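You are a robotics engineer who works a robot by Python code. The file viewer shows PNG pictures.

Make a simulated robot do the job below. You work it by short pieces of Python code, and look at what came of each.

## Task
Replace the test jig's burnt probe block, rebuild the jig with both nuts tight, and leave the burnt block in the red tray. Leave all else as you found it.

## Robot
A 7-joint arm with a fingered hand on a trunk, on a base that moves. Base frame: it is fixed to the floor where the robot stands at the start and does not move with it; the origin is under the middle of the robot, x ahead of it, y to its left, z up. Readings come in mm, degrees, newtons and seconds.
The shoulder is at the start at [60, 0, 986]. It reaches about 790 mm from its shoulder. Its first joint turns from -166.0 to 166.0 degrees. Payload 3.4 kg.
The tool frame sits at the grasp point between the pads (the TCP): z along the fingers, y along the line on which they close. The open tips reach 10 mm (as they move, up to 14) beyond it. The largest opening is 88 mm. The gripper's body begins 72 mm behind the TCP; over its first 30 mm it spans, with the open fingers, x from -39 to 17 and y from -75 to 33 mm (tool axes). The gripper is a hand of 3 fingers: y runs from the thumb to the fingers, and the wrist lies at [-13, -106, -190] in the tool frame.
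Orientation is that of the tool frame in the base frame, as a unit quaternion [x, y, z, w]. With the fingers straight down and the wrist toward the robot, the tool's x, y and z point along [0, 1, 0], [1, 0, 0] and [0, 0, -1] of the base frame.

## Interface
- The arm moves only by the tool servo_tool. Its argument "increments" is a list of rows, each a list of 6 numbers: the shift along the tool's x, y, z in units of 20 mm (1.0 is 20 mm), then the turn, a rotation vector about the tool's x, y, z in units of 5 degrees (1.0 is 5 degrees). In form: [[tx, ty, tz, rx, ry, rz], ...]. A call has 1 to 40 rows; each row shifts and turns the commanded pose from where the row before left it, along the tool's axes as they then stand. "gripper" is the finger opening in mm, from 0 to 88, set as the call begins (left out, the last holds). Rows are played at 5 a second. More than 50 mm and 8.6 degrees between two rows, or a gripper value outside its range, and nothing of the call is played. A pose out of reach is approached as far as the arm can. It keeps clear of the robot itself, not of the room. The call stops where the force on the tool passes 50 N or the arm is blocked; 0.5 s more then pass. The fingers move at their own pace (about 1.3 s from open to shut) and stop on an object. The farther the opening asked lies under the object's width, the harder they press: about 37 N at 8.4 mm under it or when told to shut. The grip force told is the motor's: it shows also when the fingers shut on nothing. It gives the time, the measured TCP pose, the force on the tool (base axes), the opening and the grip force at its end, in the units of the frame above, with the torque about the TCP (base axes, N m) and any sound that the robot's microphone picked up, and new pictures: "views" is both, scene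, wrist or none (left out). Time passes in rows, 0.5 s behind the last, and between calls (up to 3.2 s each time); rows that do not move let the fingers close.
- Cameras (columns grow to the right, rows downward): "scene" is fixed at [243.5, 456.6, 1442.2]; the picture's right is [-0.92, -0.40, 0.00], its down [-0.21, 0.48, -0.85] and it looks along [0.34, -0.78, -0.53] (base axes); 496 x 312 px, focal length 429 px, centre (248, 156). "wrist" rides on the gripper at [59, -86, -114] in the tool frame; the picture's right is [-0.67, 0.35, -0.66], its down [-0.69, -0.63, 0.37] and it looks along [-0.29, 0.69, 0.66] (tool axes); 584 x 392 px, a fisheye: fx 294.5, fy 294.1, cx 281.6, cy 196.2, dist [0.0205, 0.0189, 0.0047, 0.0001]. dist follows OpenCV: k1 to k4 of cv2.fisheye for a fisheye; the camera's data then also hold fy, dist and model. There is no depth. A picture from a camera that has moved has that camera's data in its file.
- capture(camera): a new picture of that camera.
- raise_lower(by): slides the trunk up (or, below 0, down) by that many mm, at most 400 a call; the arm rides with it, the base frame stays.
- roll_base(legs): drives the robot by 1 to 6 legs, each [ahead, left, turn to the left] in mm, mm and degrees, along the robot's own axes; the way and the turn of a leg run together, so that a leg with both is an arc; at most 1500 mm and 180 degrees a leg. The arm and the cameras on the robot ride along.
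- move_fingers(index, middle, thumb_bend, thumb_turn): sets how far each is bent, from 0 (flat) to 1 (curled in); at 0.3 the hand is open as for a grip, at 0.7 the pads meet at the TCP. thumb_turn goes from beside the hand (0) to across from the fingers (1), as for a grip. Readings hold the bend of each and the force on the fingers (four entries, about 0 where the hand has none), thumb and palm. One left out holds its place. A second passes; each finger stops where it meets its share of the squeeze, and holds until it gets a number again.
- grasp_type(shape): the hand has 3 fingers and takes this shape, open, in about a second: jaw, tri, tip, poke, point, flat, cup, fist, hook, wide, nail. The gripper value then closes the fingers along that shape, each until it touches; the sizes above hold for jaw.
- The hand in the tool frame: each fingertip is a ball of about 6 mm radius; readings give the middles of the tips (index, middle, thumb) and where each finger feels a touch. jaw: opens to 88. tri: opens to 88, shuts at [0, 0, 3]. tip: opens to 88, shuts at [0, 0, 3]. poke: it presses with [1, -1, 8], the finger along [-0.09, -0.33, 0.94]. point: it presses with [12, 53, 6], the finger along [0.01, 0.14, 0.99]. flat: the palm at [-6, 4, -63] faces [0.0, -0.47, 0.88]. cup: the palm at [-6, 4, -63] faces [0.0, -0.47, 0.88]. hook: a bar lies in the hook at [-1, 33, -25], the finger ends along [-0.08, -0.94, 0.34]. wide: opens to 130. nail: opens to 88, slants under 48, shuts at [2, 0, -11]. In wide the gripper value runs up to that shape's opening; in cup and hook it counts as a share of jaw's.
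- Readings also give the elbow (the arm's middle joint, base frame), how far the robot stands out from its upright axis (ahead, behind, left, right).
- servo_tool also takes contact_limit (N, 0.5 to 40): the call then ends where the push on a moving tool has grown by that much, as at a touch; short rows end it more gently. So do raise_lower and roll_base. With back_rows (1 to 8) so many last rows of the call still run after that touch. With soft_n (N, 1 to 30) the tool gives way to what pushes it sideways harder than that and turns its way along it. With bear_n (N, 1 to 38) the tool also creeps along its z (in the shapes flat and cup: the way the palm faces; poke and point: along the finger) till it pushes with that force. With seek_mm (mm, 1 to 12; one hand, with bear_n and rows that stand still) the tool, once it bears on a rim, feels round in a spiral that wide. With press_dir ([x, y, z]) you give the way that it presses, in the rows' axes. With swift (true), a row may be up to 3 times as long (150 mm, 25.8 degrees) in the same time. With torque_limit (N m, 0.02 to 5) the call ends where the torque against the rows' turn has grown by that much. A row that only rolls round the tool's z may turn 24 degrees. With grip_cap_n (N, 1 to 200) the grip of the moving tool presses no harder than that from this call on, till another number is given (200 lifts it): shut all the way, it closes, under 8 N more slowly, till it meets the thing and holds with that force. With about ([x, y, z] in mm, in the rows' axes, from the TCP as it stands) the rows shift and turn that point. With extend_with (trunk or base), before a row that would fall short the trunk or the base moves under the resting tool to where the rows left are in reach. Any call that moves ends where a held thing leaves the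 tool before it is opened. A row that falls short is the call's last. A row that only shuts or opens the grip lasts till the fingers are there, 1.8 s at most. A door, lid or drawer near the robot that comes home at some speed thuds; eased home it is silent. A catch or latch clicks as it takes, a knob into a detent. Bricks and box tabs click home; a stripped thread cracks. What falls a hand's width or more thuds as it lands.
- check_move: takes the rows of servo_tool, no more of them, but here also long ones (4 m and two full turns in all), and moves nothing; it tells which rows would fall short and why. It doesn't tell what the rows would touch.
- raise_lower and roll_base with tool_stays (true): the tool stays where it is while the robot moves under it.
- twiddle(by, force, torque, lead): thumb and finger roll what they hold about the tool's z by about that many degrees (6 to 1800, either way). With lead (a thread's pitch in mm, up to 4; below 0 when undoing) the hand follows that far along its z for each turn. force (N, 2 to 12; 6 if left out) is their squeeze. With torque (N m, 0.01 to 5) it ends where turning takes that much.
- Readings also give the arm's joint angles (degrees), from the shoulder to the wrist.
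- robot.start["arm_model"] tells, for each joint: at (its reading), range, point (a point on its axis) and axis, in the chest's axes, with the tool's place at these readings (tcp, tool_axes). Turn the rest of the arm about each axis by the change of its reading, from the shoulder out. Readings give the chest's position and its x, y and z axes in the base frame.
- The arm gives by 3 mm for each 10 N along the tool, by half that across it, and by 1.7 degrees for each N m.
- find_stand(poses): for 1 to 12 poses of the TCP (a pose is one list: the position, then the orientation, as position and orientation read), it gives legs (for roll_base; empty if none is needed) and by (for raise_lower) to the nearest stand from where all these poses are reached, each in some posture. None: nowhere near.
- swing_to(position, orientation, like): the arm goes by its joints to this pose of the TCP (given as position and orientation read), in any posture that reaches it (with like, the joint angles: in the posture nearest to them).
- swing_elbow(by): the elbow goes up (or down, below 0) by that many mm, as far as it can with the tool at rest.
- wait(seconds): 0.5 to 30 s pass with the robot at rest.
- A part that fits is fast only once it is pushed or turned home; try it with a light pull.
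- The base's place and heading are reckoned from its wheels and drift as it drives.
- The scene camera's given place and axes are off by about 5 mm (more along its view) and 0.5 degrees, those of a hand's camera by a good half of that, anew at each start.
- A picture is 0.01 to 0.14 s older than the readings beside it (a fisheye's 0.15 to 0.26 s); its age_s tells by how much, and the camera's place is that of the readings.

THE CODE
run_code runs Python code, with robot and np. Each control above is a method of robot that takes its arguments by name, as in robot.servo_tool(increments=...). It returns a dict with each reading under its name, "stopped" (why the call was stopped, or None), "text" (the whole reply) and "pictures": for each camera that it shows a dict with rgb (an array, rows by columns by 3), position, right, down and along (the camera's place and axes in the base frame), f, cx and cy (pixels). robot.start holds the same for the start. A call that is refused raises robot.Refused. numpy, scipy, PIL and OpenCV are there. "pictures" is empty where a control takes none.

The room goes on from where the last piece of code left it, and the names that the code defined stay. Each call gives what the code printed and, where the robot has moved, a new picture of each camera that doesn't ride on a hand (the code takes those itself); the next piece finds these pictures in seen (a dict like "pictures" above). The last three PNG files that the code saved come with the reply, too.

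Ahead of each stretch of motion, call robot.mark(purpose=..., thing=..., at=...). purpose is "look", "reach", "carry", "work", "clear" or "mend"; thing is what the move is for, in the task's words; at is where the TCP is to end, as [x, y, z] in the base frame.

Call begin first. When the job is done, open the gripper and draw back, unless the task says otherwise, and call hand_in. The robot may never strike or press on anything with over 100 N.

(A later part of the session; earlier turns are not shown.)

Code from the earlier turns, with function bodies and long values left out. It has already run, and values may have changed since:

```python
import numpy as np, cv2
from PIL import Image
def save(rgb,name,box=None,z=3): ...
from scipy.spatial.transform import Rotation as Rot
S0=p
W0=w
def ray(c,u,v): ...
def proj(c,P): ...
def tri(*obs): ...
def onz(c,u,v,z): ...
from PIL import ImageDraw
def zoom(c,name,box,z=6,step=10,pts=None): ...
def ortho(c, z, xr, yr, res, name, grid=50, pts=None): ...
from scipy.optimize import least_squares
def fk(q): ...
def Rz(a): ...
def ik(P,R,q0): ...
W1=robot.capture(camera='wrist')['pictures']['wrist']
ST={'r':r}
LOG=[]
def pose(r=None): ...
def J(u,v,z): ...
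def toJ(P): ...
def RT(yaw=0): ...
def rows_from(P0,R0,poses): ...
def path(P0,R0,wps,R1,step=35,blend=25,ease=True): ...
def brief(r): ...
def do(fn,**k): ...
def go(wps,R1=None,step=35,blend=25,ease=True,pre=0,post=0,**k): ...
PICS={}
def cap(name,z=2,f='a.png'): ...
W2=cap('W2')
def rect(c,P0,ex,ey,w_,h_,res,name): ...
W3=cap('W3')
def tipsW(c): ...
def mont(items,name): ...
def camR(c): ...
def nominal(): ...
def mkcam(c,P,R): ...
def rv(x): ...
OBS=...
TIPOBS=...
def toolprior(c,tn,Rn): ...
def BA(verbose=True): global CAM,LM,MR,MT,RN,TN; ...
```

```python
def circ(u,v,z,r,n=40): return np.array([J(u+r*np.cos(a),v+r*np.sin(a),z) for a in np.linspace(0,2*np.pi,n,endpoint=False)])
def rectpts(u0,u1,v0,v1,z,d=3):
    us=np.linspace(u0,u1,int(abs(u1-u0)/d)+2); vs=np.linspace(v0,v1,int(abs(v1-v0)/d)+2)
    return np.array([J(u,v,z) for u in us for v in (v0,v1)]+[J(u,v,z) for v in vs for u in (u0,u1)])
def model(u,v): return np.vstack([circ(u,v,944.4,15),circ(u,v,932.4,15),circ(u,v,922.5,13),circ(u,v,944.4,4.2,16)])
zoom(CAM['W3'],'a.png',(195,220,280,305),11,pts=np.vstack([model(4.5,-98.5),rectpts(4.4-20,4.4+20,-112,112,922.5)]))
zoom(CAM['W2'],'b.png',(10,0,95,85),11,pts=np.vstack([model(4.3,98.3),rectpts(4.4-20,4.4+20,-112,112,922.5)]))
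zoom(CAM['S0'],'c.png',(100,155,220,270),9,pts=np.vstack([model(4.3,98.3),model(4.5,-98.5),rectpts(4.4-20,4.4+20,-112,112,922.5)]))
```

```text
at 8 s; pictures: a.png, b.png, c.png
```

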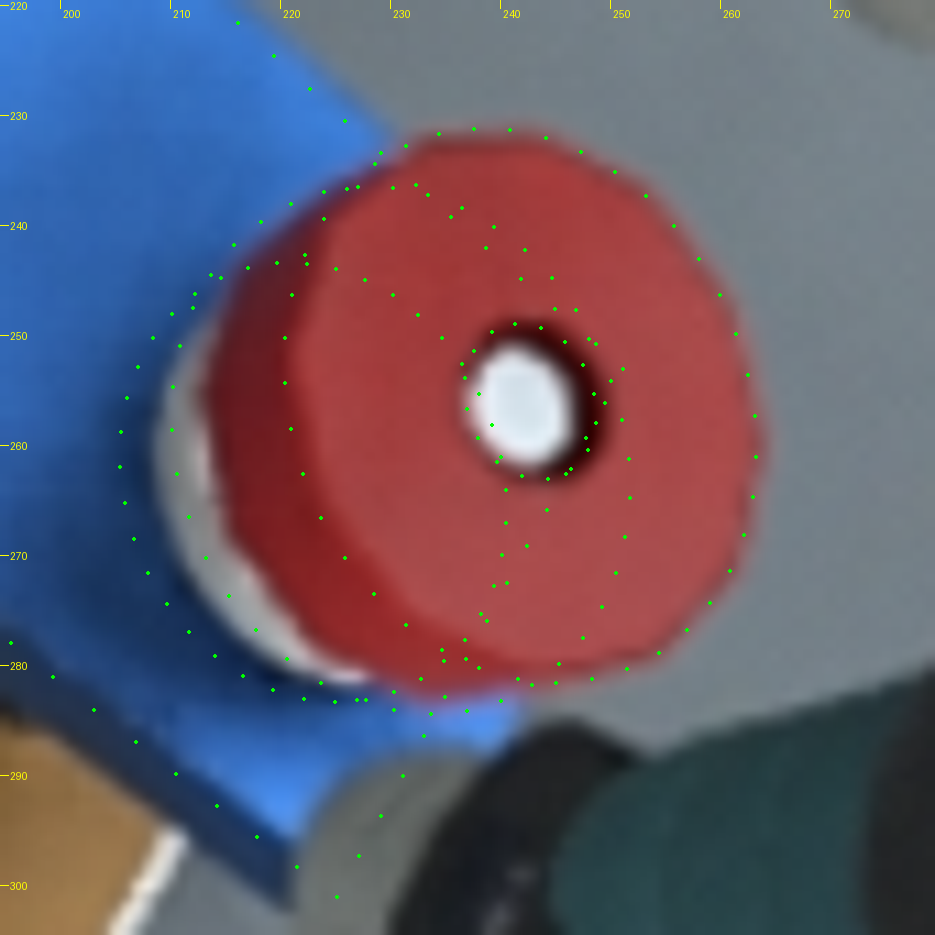

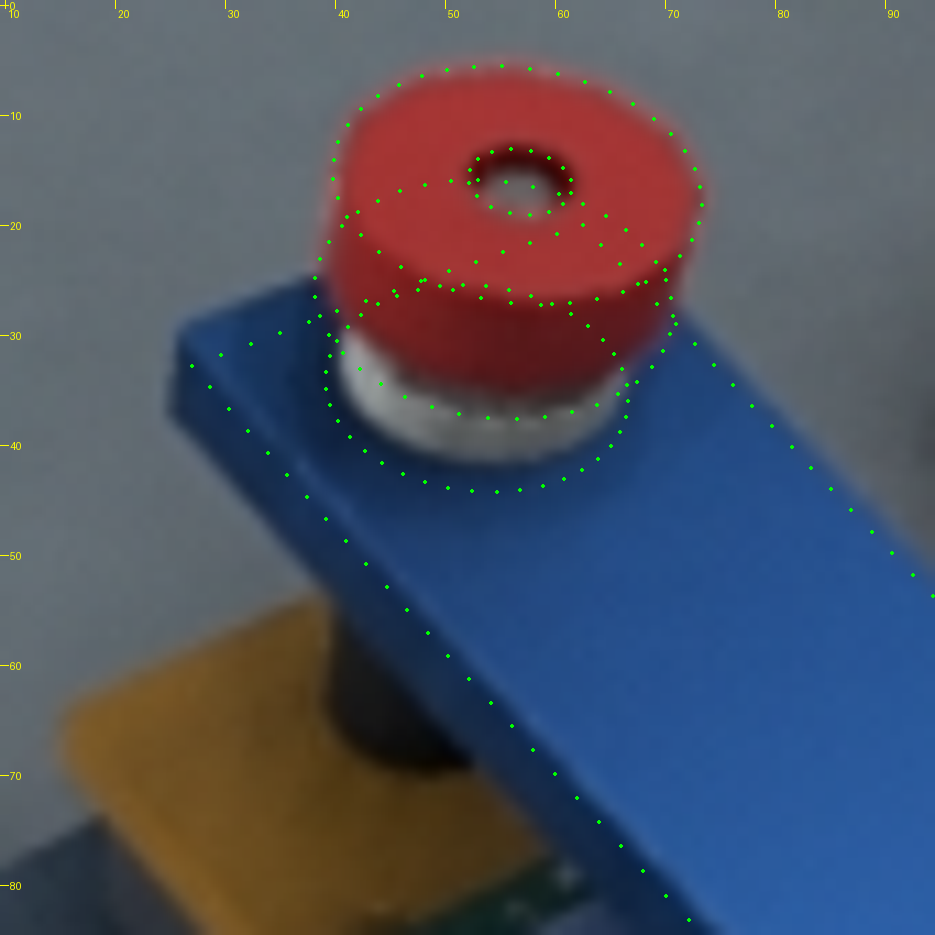

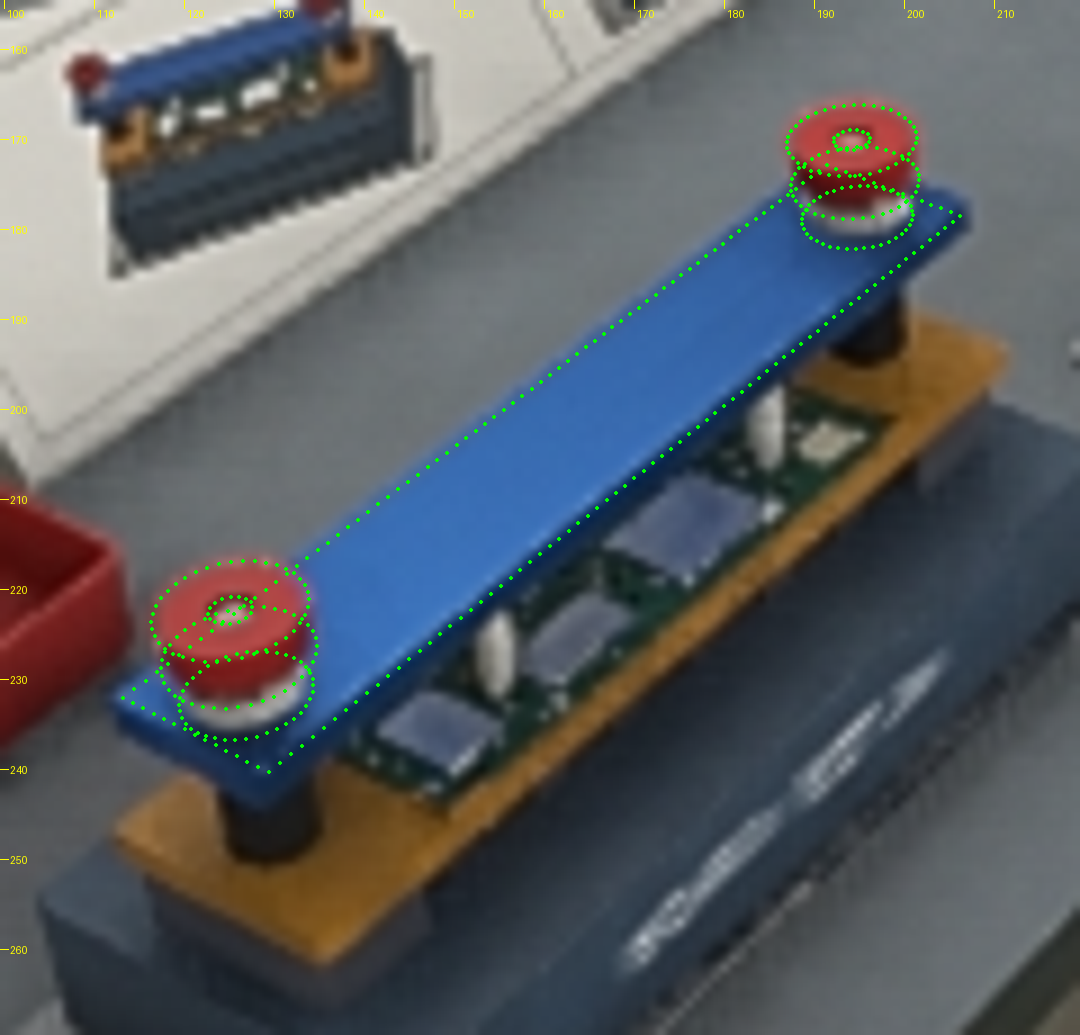

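```python
EST={'P':CAM['W3']['tool'][0].copy(),'R':CAM['W3']['tool'][1].copy(),'var':0.2}
def rpose(r): return np.array(r['position'],float),Rot.from_quat(r['orientation']).as_matrix()
def pose(r=None): return rpose(r) if r is not None else (EST['P'].copy(),EST['R'].copy())
def fuse(P,R,var=0.5):
    k=EST['var']/(EST['var']+var)
    if np.linalg.norm(P-EST['P'])>3: k=1
    d=Rot.from_matrix(R@EST['R'].T).as_rotvec(); kr=1 if np.degrees(np.linalg.norm(d))>0.7 else k
    EST['P']=EST['P']+k*(P-EST['P']); EST['R']=Rot.from_rotvec(kr*d).as_matrix()@EST['R']; EST['var']=var if k==1 else EST['var']*(1-k)
def do(fn,pred=None,**k):
    r=getattr(robot,fn)(**k); ST['r']=r; LOG.append((fn,k,{a:b for a,b in r.items() if a!='pictures'}))
    if pred is not None and not r['stopped'] and 'bear_n' not in k and 'soft_n' not in k: EST['P'],EST['R']=pred; EST['var']+=0.1
    elif fn in('grasp_type','wait','move_fingers'): EST['var']+=0.05
    else: EST['var']=100
    fuse(*rpose(r)); brief(r); return r
def go(wps,R1=None,step=35,blend=25,ease=True,pre=0,post=0,**k):
    P0,R0=pose(); R1=RT() if R1 is None else R1
    ps=path(P0,R0,wps,R1,step,blend,ease)
    rows=[[0.]*6]*pre+rows_from(P0,R0,ps)+[[0.]*6]*post
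    return do('servo_tool',pred=ps[-1],increments=rows,**k)
def hold(n=1,**k): return do('servo_tool',pred=pose(),increments=[[0.]*6]*n,**k)
def cap(name,z=2,f='a.png'):
    c=robot.capture(camera='wrist')['pictures']['wrist']; c['pose']=rpose(ST['r']); c['tips']=ST['r']['fingertips']; PICS[name]=c
    Rc=camR(c)@RN.T; fuse(c['position']-EST['R']@TN,Rc)
    P,R=pose(); CAM[name]=dict(mkcam(c,P+R@MT,R@MR),tool=(P,R))
    print(name,'tool',toJ(P),np.degrees(Rot.from_matrix(R@RT().T).as_rotvec()).round(2))
    if f: save(c['rgb'],f,None,z)
    return CAM[name]
def tipsW(c): return np.array([c['tool'][0]+c['tool'][1]@np.array(t) for t in c['tips']])
r=go([J(4.5,-98.5,956),J(4.5,-98.5,943.5)],step=10,gripper=42)
c=cap('W4')
zoom(c,'b.png',(215,195,315,310),9,pts=np.vstack([circ(4.5,-98.5,944.4,15),circ(4.5,-98.5,944.4,4.2,16),tipsW(c)]))
print(r['fingertips'],r['joint angles'])
```

```text
t 9.3 stop None | J [  3.5 -98.7 943.2] rot [-0.09 -0.07 -0.1 ] F [-0.8, 0.3, -1.3] T [-0.03, 0.02, -0.03] w 40.8 gf 0.0 ff [0.0, 0.1, 0.0, 0.1, 0.0, 0.0]
    ["joints allow a turn about the tool's z of: [0.0, -130.0]"]
W4 tool [  4.2 -98.3 943.6] [-0.03  0.02 -0.06]
[[-0.1, 26.2, 2.7], [-8.5, -3.1, -39.4], [-0.4, -27.5, 1.6]] [45.0, 3.9, 39.5, 114.0, 2.9, 26.3, -8.5]
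at 9 s; pictures: scene, a.png, b.png
```

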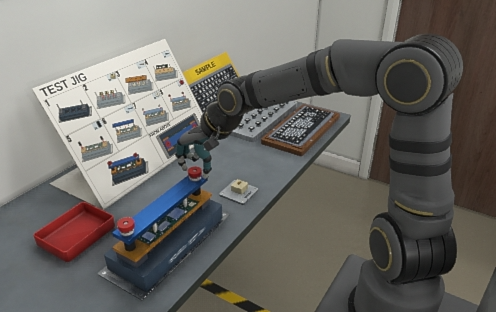

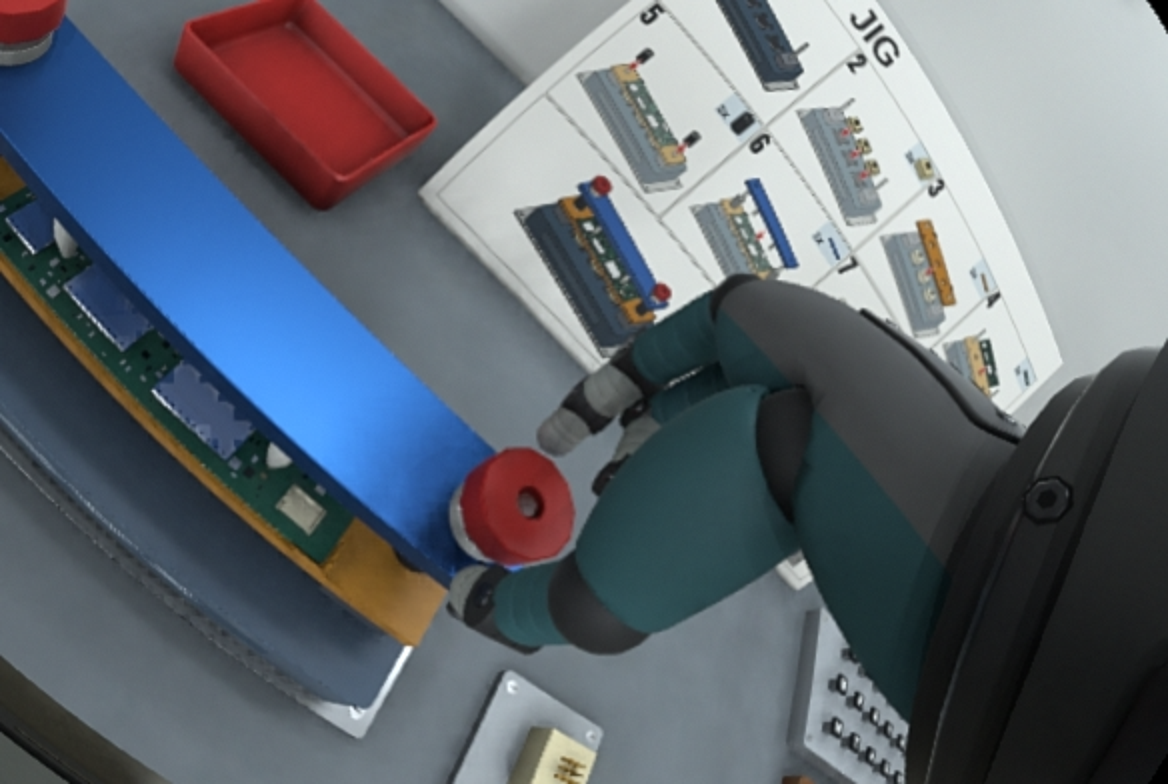

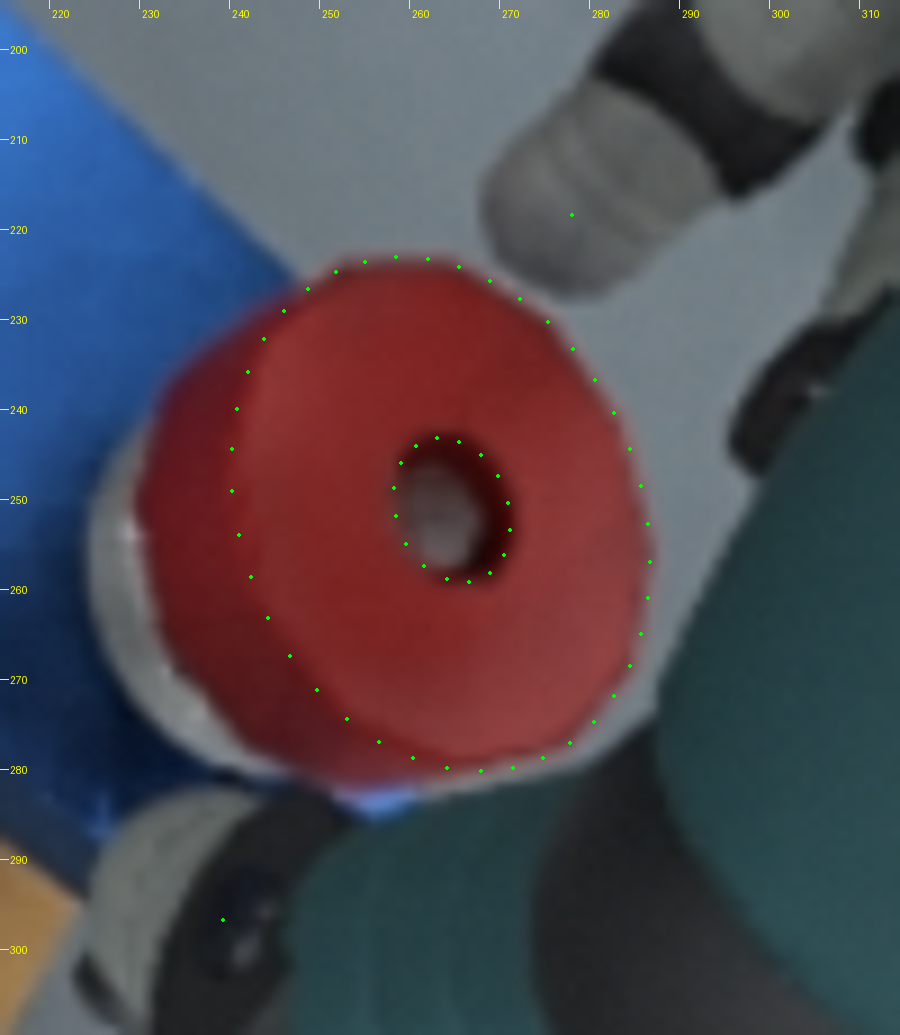

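```python
robot.mark(purpose='work',thing="test jig's right nut",at=J(4.5,-98.5,946).round(1).tolist())
r=do('twiddle',by=-360,lead=-1.25,force=10)
print(r['text'])
c=cap('W5')
zoom(c,'b.png',(215,195,315,310),9,pts=np.vstack([circ(4.5,-98.5,944.4,15),circ(4.5,-98.5,944.4,4.2,16),tipsW(c)]))
```

```text
t 72.0 stop None | J [  4.8 -98.7 945.3] rot [-0.2   0.78 60.58] F [0.0, 0.5, -0.2] T [0.03, -0.04, 0.04] w 34.8 gf 0.1 ff [0.1, 0.0, 0.0, 0.0, 0.0, 0.1]
    ['mean force: [0.15, -0.02, -0.27]', 'fingers rolled: -360.0', 'strokes: 7']
t: 72.0
position: [646.2, -181.8, 945.3]
orientation: [0.325, 0.946, -0.006, -0.003]
wrist_force: [0.0, 0.5, -0.2]
mean force: [0.15, -0.02, -0.27]
wrist_torque: [0.03, -0.04, 0.04]
grip_width: 34.8
grasp_force: 0.1
shape: tip
bend: [0.54, 0.93, 0.55, 1.0]
finger forces: [0.1, 0.0, 0.0, 0.0, 0.0, 0.1]
fingertips: [[-0.2, 23.2, 3.0], [-6.3, -3.0, -39.9], [0.2, -23.7, 3.2]]
joint angles: [51.7, 25.7, 44.4, 91.4, 19.6, 59.6, -81.2]
elbow: [297.6, -194.6, 1210.5]
trunk travel left (down, up): [-459.0, 131.0]
robot x, y, heading: [151.5, -80.7, -8.6]
stands out: [538.0, 276.0, 273.0, 266.0]
chest position: [152.1, -81.2, 987.1]
chest axes: [[0.9886, -0.1503, 0.0002], [0.1503, 0.9886, -0.0003], [-0.0002, 0.0003, 1.0]]
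fingers rolled: -360.0
strokes: 7
W5 tool [  4.5 -98.9 945.7] [-0.16  0.8  60.5 ]
at 72 s; pictures: scene, a.png, b.png
```

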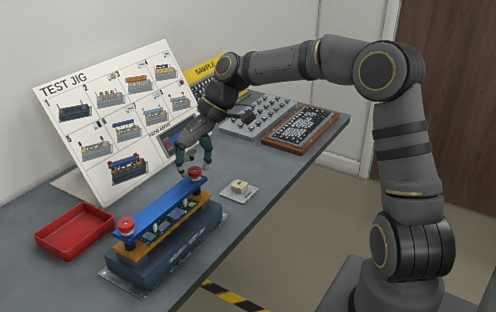

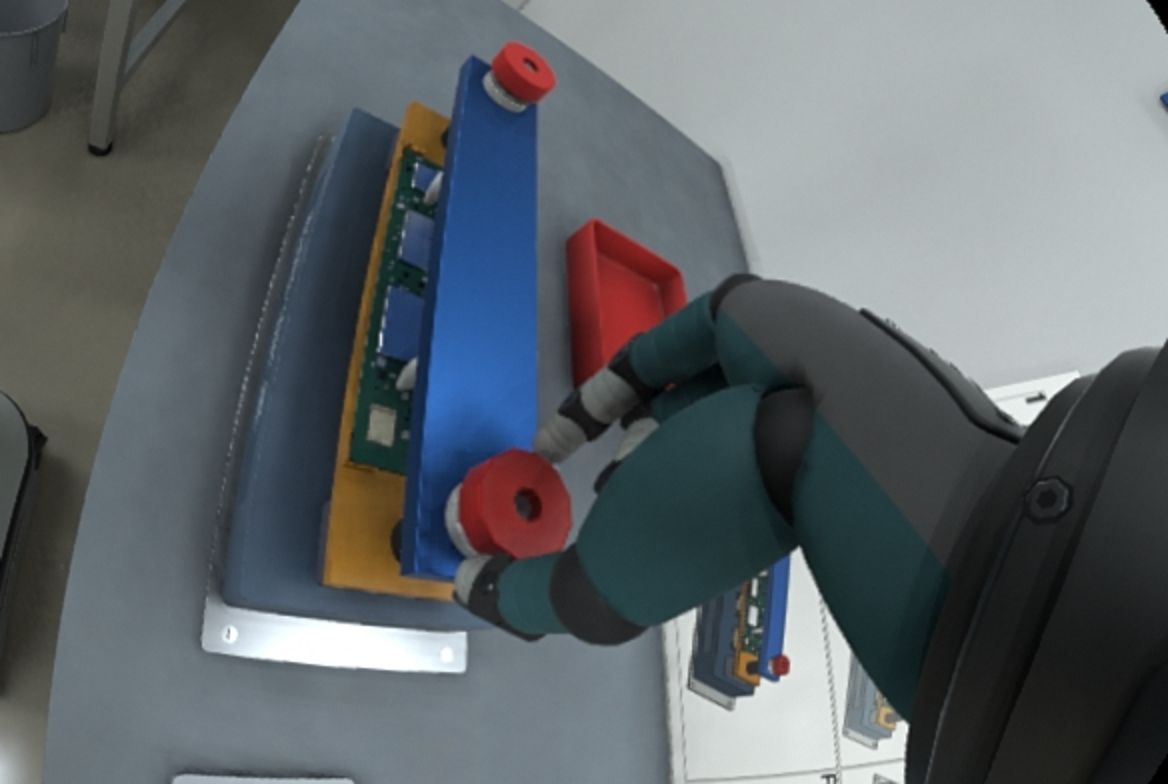

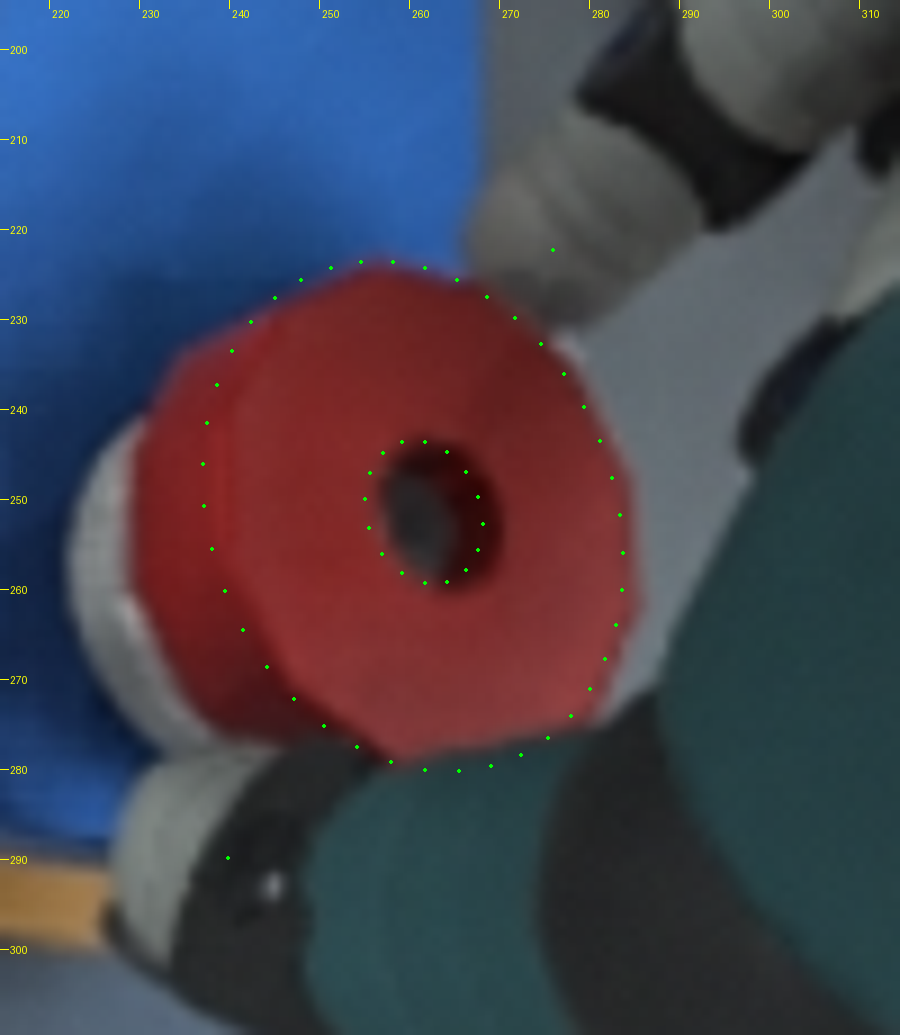

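```python
import time,datetime; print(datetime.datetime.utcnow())
robot.mark(purpose='work',thing="test jig's right nut",at=J(4.5,-98.5,953).round(1).tolist())
r=do('twiddle',by=-1800,lead=-1.35,force=10)
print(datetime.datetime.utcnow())
print(r['fingertips'],r['joint angles'])
c=cap('W6')
zoom(c,'b.png',(205,195,305,310),9,pts=np.vstack([circ(4.5,-98.5,944.4,4.2,16),tipsW(c)]))
```

```text
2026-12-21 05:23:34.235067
t 140.9 stop None | J [  3.6 -99.3 947.9] rot [-9.0000e-02  1.3400e+00  1.0986e+02] F [0.7, 0.2, 0.7] T [0.0, 0.0, 0.03] w 34.8 gf 0.1 ff [0.0, 0.0, 0.1, 0.0, 0.0, 0.0]
    ['mean force: [0.07, -0.16, 0.14]', 'fingers rolled: -410.0', 'strokes: 7']
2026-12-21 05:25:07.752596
[[-0.2, 23.2, 3.0], [-6.3, -3.0, -39.9], [0.2, -23.7, 3.2]] [36.6, 46.7, 43.6, 60.5, 3.5, 96.1, -109.4]
W6 tool [  3.  -99.9 947.9] [-6.0000e-02  1.3300e+00  1.0985e+02]
at 141 s; pictures: scene, a.png, b.png
```

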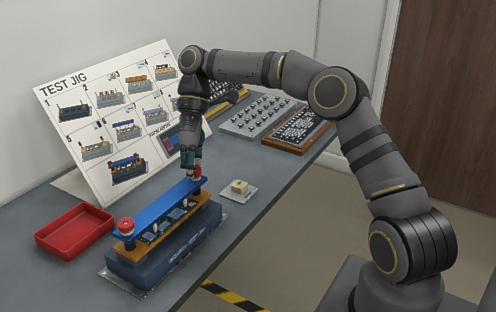

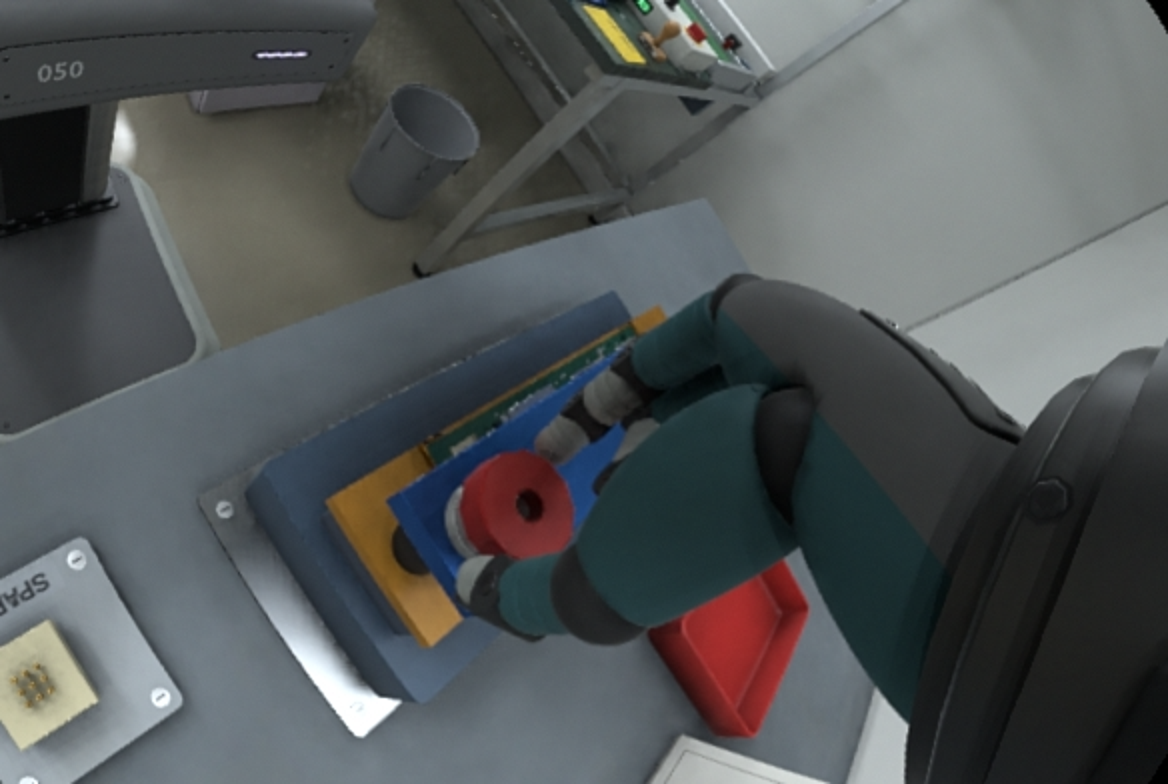

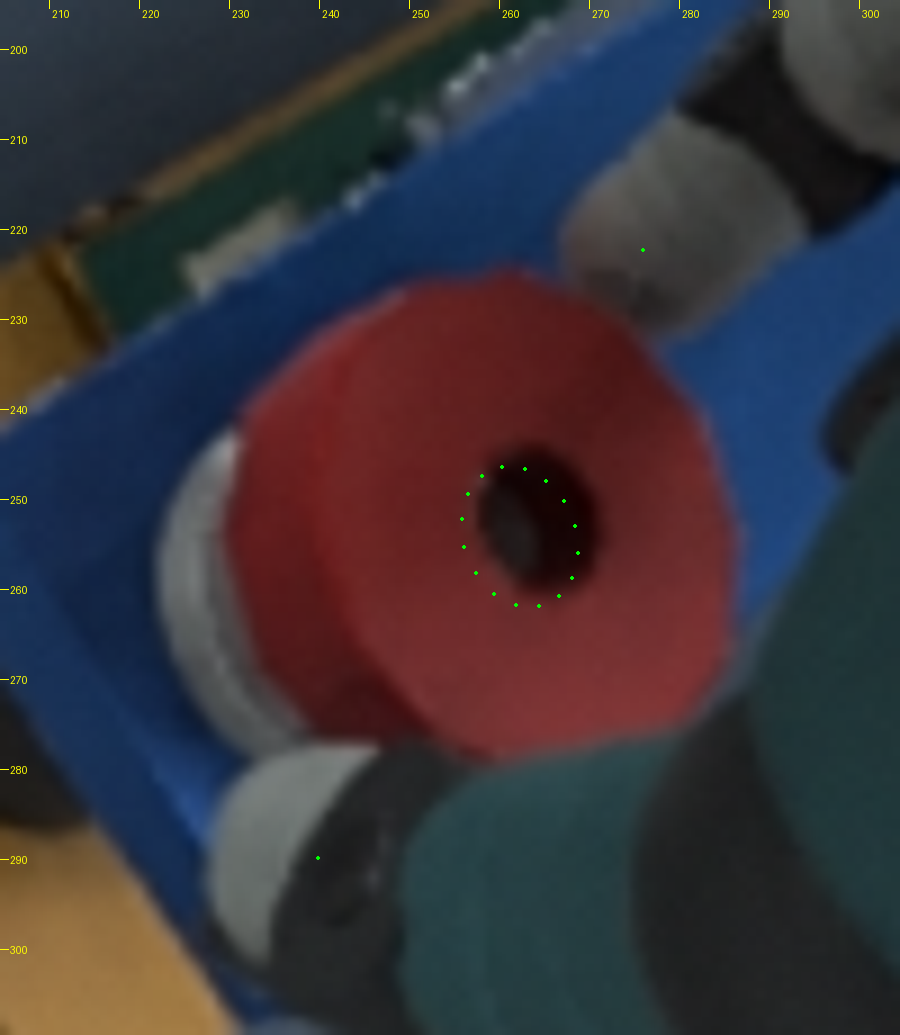

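```python
print(ST['r']['text'])
for tot in (120,150,180,220):
    n=tot//10
    print(tot,robot.check_move(increments=[[0,0,0,0,0,2.0]]*n)['text'][:400])
for yaw in (-90,-60,-30,0,30,60,90,110):
    q,e=ik(Rz(8.6)@(J(4.5,-98.5,948)-np.array([152,-81,987])),Rz(8.6)@RT(yaw),np.array([45,4,39,114,3,26,-8.]))
    print(yaw,q.round(0),round(e,1))
```

```text
t: 140.9
position: [644.9, -182.2, 947.9]
orientation: [-0.099, 0.995, -0.008, -0.006]
wrist_force: [0.7, 0.2, 0.7]
mean force: [0.07, -0.16, 0.14]
wrist_torque: [0.0, 0.0, 0.03]
grip_width: 34.8
grasp_force: 0.1
shape: tip
bend: [0.54, 0.93, 0.55, 1.0]
finger forces: [0.0, 0.0, 0.1, 0.0, 0.0, 0.0]
fingertips: [[-0.2, 23.2, 3.0], [-6.3, -3.0, -39.9], [0.2, -23.7, 3.2]]
joint angles: [36.6, 46.7, 43.6, 60.5, 3.5, 96.1, -109.4]
elbow: [369.7, -221.0, 1146.8]
trunk travel left (down, up): [-459.0, 131.0]
robot x, y, heading: [151.5, -80.7, -8.6]
stands out: [596.0, 276.0, 273.0, 266.0]
chest position: [152.3, -81.2, 987.1]
chest axes: [[0.9886, -0.1503, 0.0], [0.1503, 0.9886, -0.0002], [0.0, 0.0002, 1.0]]
fingers rolled: -410.0
strokes: 7
120 every row is in reach
fingertips at the last pose, as now bent (base frame): [[667.0, -189.0, 945.0], [641.0, -186.0, 988.0], [623.0, -174.0, 945.0]]
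150 every row is in reach
fingertips at the last pose, as now bent (base frame): [[661.0, -199.0, 945.0], [639.0, -183.0, 988.0], [630.0, -163.0, 945.0]]
180 every row is in reach
fingertips at the last pose, as now bent (base frame): [[650.0, -204.0, 945.0], [639.0, -179.0, 988.0], [641.0, -158.0, 945.0]]
220 every row is in reach
fingertips at the last pose, as now bent (base frame): [[635.0, -202.0, 945.0], [641.0, -175.0, 988.0], [657.0, -160.0, 945.0]]
-90 [118. -60.  91.  87.  26.  76.  69.] 0.0
-60 [ 17.  13.  29. 103. -48.  62.  93.] 0.0
-30 [ 33.   5.  37. 113. -38.  37.  58.] 0.0
0 [ 45.   3.  39. 114.   4.  27.  -9.] 0.0
30 [ 63.  14.  54. 107.  21.  39. -56.] 0.0
60 [ 64.  32.  62.  93.   8.  57. -73.] 0.0
90 [ 51.  44.  58.  74.   1.  80. -92.] 0.0
110 [  42.   51.   55.   61.   -4.   96. -106.] 0.0
at 141 s; pictures: scene
```

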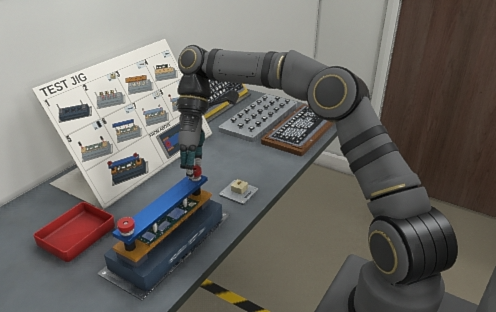

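```python
def look(name,pts,half=12,z=9,f='a.png',cols=6):
    c=CAM[name]; ims=[]
    for l,P in pts.items():
        u,v=proj(c,P)[0]
        if not(2<u<582 and 2<v<390): continue
        box=(int(u)-half,int(v)-half,int(u)+half,int(v)+half)
        zoom(c,'tmp_.png',box,z,step=5,pts=[P]); im=Image.open('tmp_.png').copy(); ImageDraw.Draw(im).text((40,im.height-14),f'{name} {l} {u:.1f},{v:.1f}',fill=(0,255,255)); ims.append(im)
    return ims
def sheet(ims,f,cols=6):
    import os
    w=max(i.width for i in ims);h=max(i.height for i in ims); M=Image.new('RGB',(w*min(cols,len(ims)),h*(-(-len(ims)//cols))))
    for i,im in enumerate(ims): M.paste(im,((i%cols)*w,(i//cols)*h))
    if os.path.exists('tmp_.png'): os.remove('tmp_.png')
    M.save(f)
L2=dict(LM); L2.pop('trayIn'); L2.pop('nutR'); L2['jNR']=J(-44,-133,823)
sheet(look('W4',L2)+look('W5',L2)+look('W6',L2)+look('W3',{'jNR':L2['jNR']})+look('W1',{'jNR':L2['jNR']}),'a.png')
```

```text
at 141 s; pictures: a.png
```

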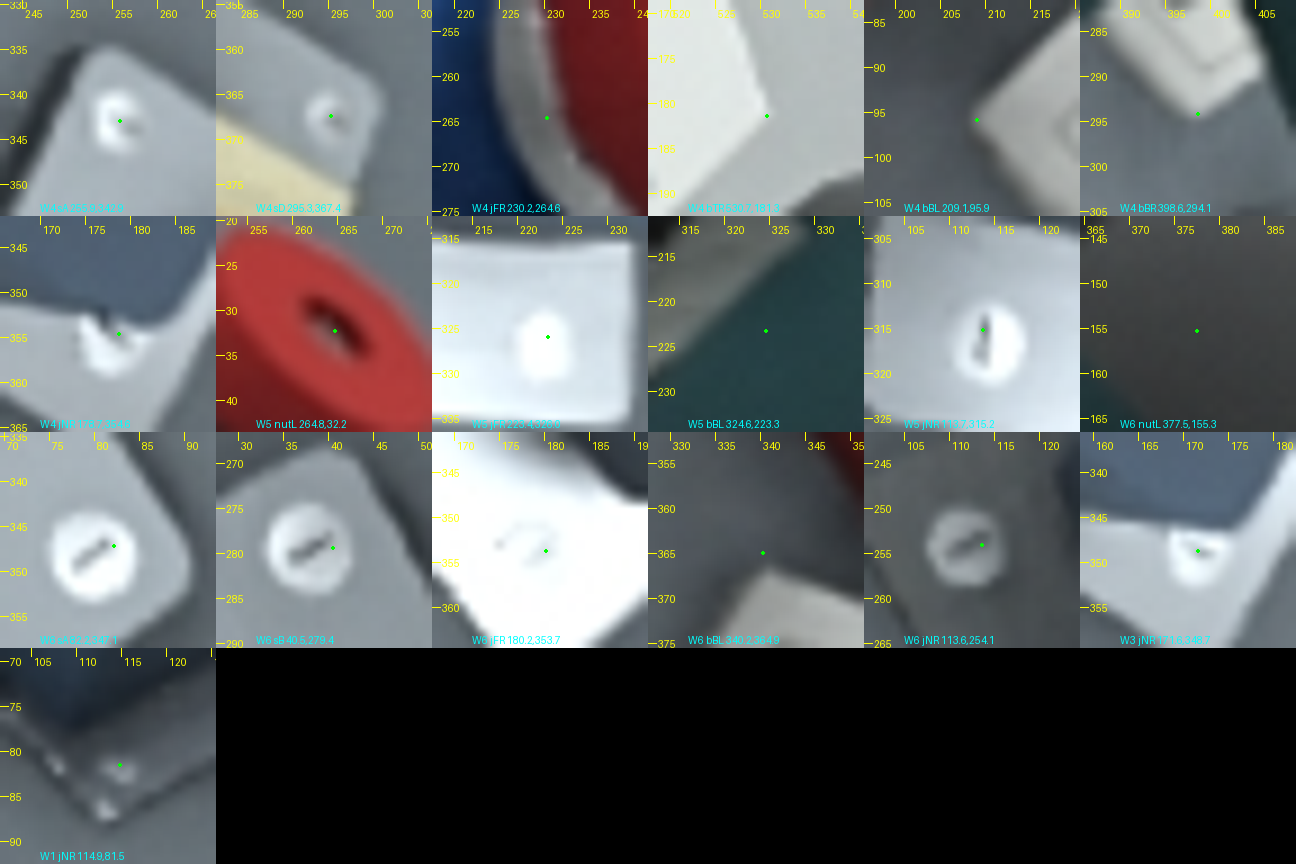

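```python
OBS.pop('trayIn')
def add(name,**o):
    for l,uv in o.items(): OBS.setdefault(l,{})[name]=uv
add('W4',sA=(255.8,343.1),sD=(295.1,367.6),bTR=(530.5,181.0),bBL=(208.5,95.9),bBR=(398.5,294.6),jNR=(177.2,355.3),nutR=(264.9,251.2))
add('W5',nutL=(264.9,31.9),jFR=(223.0,326.9),jNR=(114.5,316.8))
add('W6',sA=(80,348.3),sB=(37.9,279.5),bBL=(340.7,366.5),jNR=(111.9,254.4),jFR=(178.3,353.6))
add('W3',jNR=(171.4,348.8)); add('W1',jNR=(114.8,82.2)); add('W0',jNR=(223.8,109.3)); add('S0',jNR=(223.8,214))
BA()
for k,uv in (('W4',(264.9,251.2)),('W5',(263.6,251.7)),('W6',(264.4,252.4))):
    print(k,[toJ(onz(CAM[k],*uv,z)) for z in (944.5,945.5,946.5,947.5)])
```

```text
mount [  55.72  -81.2  -113.51] [-1.97  4.05  0.6  -0.13  0.28  0.2 ] [0.55 0.61 0.57 0.15 0.16 0.13] cost 25.5
S0 [ 1.37  2.92  1.68 -0.03  0.18  0.09] 
W0 [-1.35  0.69 -0.29 -0.08  0.01  0.11] [-377.5 -270.7 1068.2]
W1 [ 0.52 -0.56 -0.07 -0.03  0.05 -0.14] [-256.2 -368.3 1068.5]
W2 [-0.81  0.81  0.07 -0.01 -0.06 -0.03] [ -70.8 -140.6 1018.4]
W3 [-0.26 -0.27  0.53  0.03  0.05 -0.  ] [-3.000e-01 -9.770e+01  9.681e+02]
W4 [ 0.45 -0.52  0.11 -0.02 -0.08  0.  ] [  4.5 -98.8 943.6]
W5 [-0.43  0.23 -0.18 -0.    0.05 -0.06] [  4.3 -98.8 945.4]
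W6 [ 0.53  0.31 -0.45  0.02 -0.01  0.06] [  3.7 -99.4 947.4]
nutR [  4.6 -99.  944.6] [0.8 0.6 1.2] [0.1, 0.2, 0.3, 0.1, 0.1]
nutL [  4.1  97.4 944.4] [1. 1. 1.] [0.2, 0.1, 0.3, 0.2]
sA [   2.9 -193.5  825.7] [0.6 0.6 1.2] [0.5, 0.8, 0.1, 0.3, 0.3, 0.2, 0.1]
sB [ -53.5 -193.5  825.7] [0.6 0.6 1.1] [0.5, 0.3, 0.3, 0.5, 0.6, 0.3]
sC [ -53.3 -249.5  826.4] [0.9 0.8 1.4] [0.0, 0.4, 0.0, 0.6]
sD [   2.9 -249.3  826.2] [0.8 0.8 1.3] [0.2, 0.2, 0.1, 0.1]
jFR [  51.6 -133.4  824.2] [0.9 0.5 1.6] [0.3, 0.4, 0.4, 0.3, 0.1]
bTR [ 349.1 -417.9 1087.6] [2.6 2.3 1.8] [0.1, 0.7, 0.9, 0.4, 0.1, 0.1]
bBL [1.983e+02 1.000e-01 8.263e+02] [1.6 0.8 1.6] [0.1, 0.5, 0.4, 0.2, 0.4]
bBR [ 201.4 -421.7  826.6] [2.  2.  2.2] [0.3, 0.3, 0.1]
jNR [ -43.6 -133.5  822.3] [0.5 0.5 1.1] [0.8, 0.7, 0.2, 0.1, 0.3, 0.4, 0.3]
tips [[-0.1, -0.7], [0.3, -0.7], [-0.6, -0.1], [-0.8, 0.6], [1.4, 0.5], [0.2, 0.8], [0.3, -0.1]]
W4 [array([  4.7, -99.1, 944.5]), array([  4. , -98.6, 945.5]), array([  3.2, -98.1, 946.5]), array([  2.6, -97.6, 947.5])]
W5 [array([  5.2, -98.5, 944.5]), array([  4.5, -98.9, 945.5]), array([  3.7, -99.2, 946.5]), array([  3. , -99.7, 947.5])]
W6 [array([  5. , -96.6, 944.5]), array([  4.9, -97.5, 945.5]), array([  4.6, -98.3, 946.5]), array([  4.4, -99.1, 947.5])]
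at 141 s; pictures: none, as the robot has not moved
```

```python
EST['P'],EST['R']=[x.copy() for x in CAM['W6']['tool']]; EST['var']=0.2
def yaw_now():
    R=EST['R']@RT().T; return np.degrees(np.arctan2(R[1,0],R[0,0]))
def roll(P1,yaw1,rate=8.4,pre=0,post=0,**k):
    P0,R0=pose(); y0=yaw_now(); n=max(1,int(np.ceil(abs(yaw1-y0)/rate)))
    w=np.array([0.35,0.7]+[1]*max(n-2,0)+[0.7,0.35]); fr=np.cumsum(w)/w.sum()
    tilt=Rot.from_matrix(R0@RT(y0).T).as_rotvec()
    ps=[(P0+(P1-P0)*f,Rot.from_rotvec(tilt*(1-f)).as_matrix()@RT(y0+(yaw1-y0)*f)) for f in fr]
    return do('servo_tool',pred=ps[-1],increments=[[0.]*6]*pre+rows_from(P0,R0,ps)+[[0.]*6]*post,**k)
SR=(4.5,-98.9); SL=(4.1,97.4)
ztop=947.3
r=roll(J(*SR,ztop-1.5),-60,gripper=42); print(r['joint angles'])
c=cap('W7'); zoom(c,'b.png',(205,195,305,310),9,pts=np.vstack([circ(*SR,ztop,4.2,16),circ(*SR,ztop,15),tipsW(c)]))
```

```text
t 146.0 stop None | J [  3.9 -97.4 945.4] rot [ -0.18  -0.16 -59.82] F [0.1, -0.7, 0.1] T [0.0, 0.0, -0.03] w 41.2 gf 0.1 ff [0.0, 0.0, 0.0, 0.1, 0.0, 0.0]
    ["joints allow a turn about the tool's z of: [80.0, -40.0]"]
[16.5, 13.2, 28.5, 103.0, -48.4, 61.2, 93.3]
W7 tool [  4.4 -98.3 945.3] [ -0.09  -0.15 -59.92]
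at 146 s; pictures: scene, a.png, b.png
```

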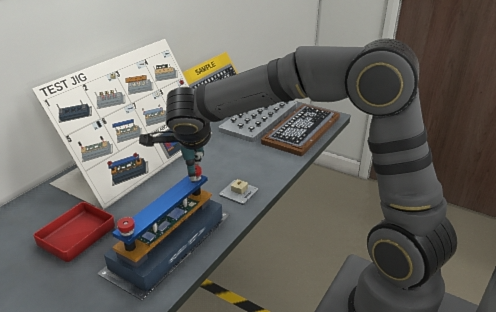

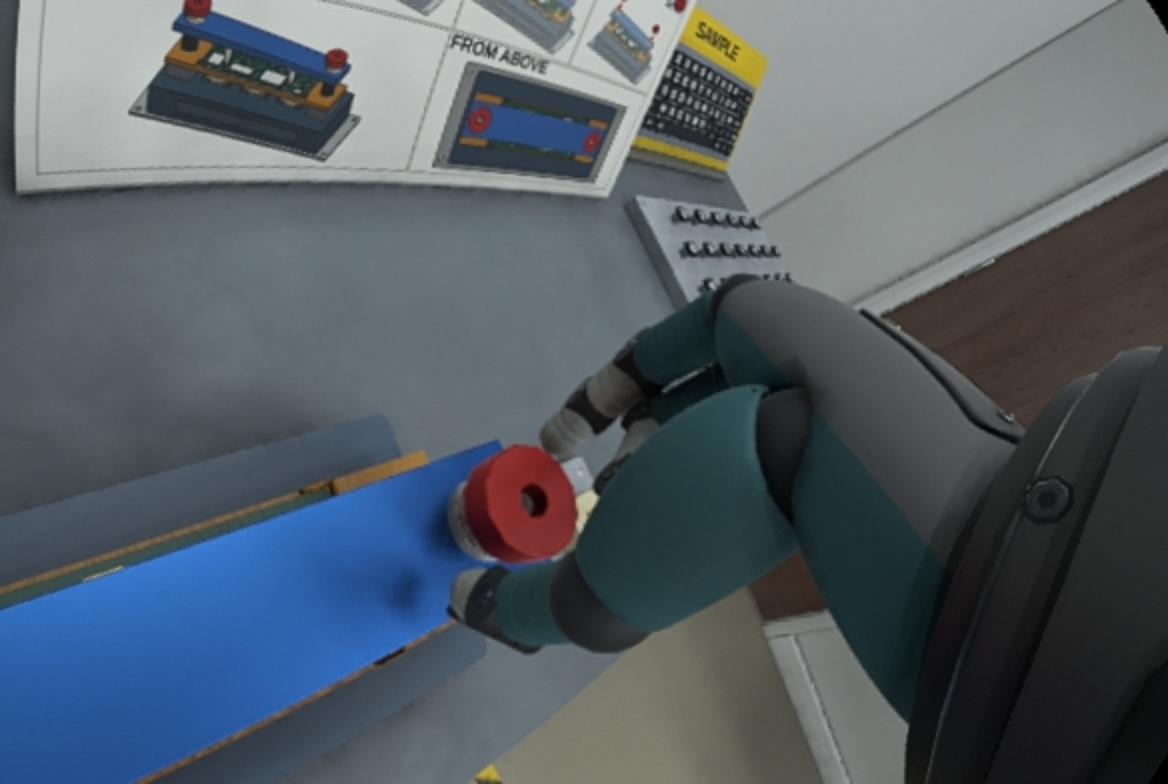

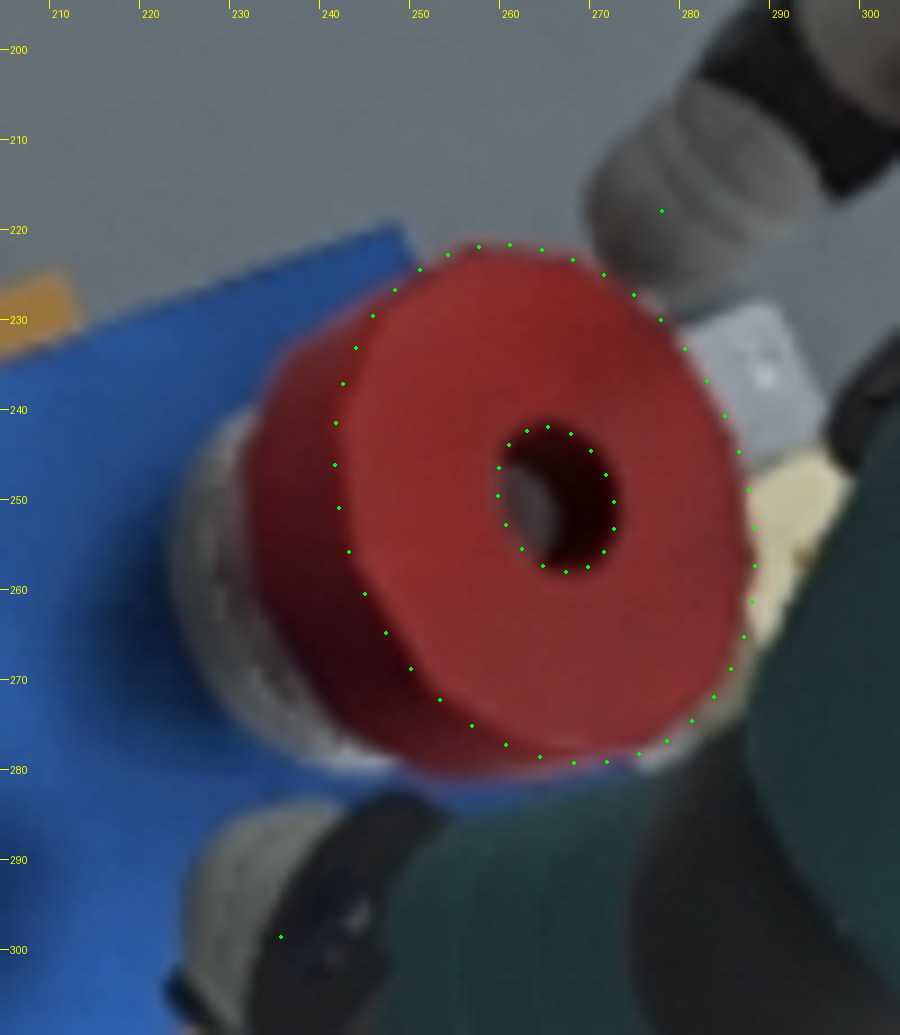

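```python
PITCH=1.25
def undo_stroke(S,ztop,y1=90,pull=1.0,cap_=10):
    d=(y1-yaw_now())/360*PITCH
    r=roll(J(*S,ztop-1.5+d+pull),y1,pre=3,post=3,gripper=15,grip_cap_n=cap_)
    return r,ztop+d
r,ztop=undo_stroke(SR,ztop); print(ztop,r['fingertips'],r['text'].split('\n')[-3:])
c=cap('W8'); zoom(c,'b.png',(205,195,305,310),9,pts=np.vstack([circ(*SR,ztop,4.2,16),circ(*SR,ztop,15),tipsW(c)]))
```

```text
t 152.4 stop None | J [  5.4 -99.  948.1] rot [ 7.00e-02 -2.80e-01  8.99e+01] F [0.3, -1.0, -0.9] T [-0.02, -0.01, -0.04] w 22.8 gf 9.8 ff [8.0, 0.0, 0.0, 0.0, 8.8, 0.0]
    ['mean force: [-0.46, -0.52, -1.09]', 'touch: [[0.2, 13.9, 3.3], -, [-1.6, -13.9, 2.2]]', "joints allow a turn about the tool's z of: [90.0, -40.0]"]
947.8205442125627 [[-0.6, 17.6, 2.8], [-6.9, -1.6, -48.8], [-1.1, -17.6, 2.2]] ['stands out: [556.0, 276.0, 273.0, 266.0]', 'chest position: [152.2, -81.3, 987.2]', 'chest axes: [[0.9886, -0.1503, 0.0], [0.1503, 0.9886, -0.0001], [0.0, 0.0001, 1.0]]']
W8 tool [  4.5 -99.2 947.4] [ 5.000e-02 -1.200e-01  8.996e+01]
at 152 s; pictures: scene, a.png, b.png
```

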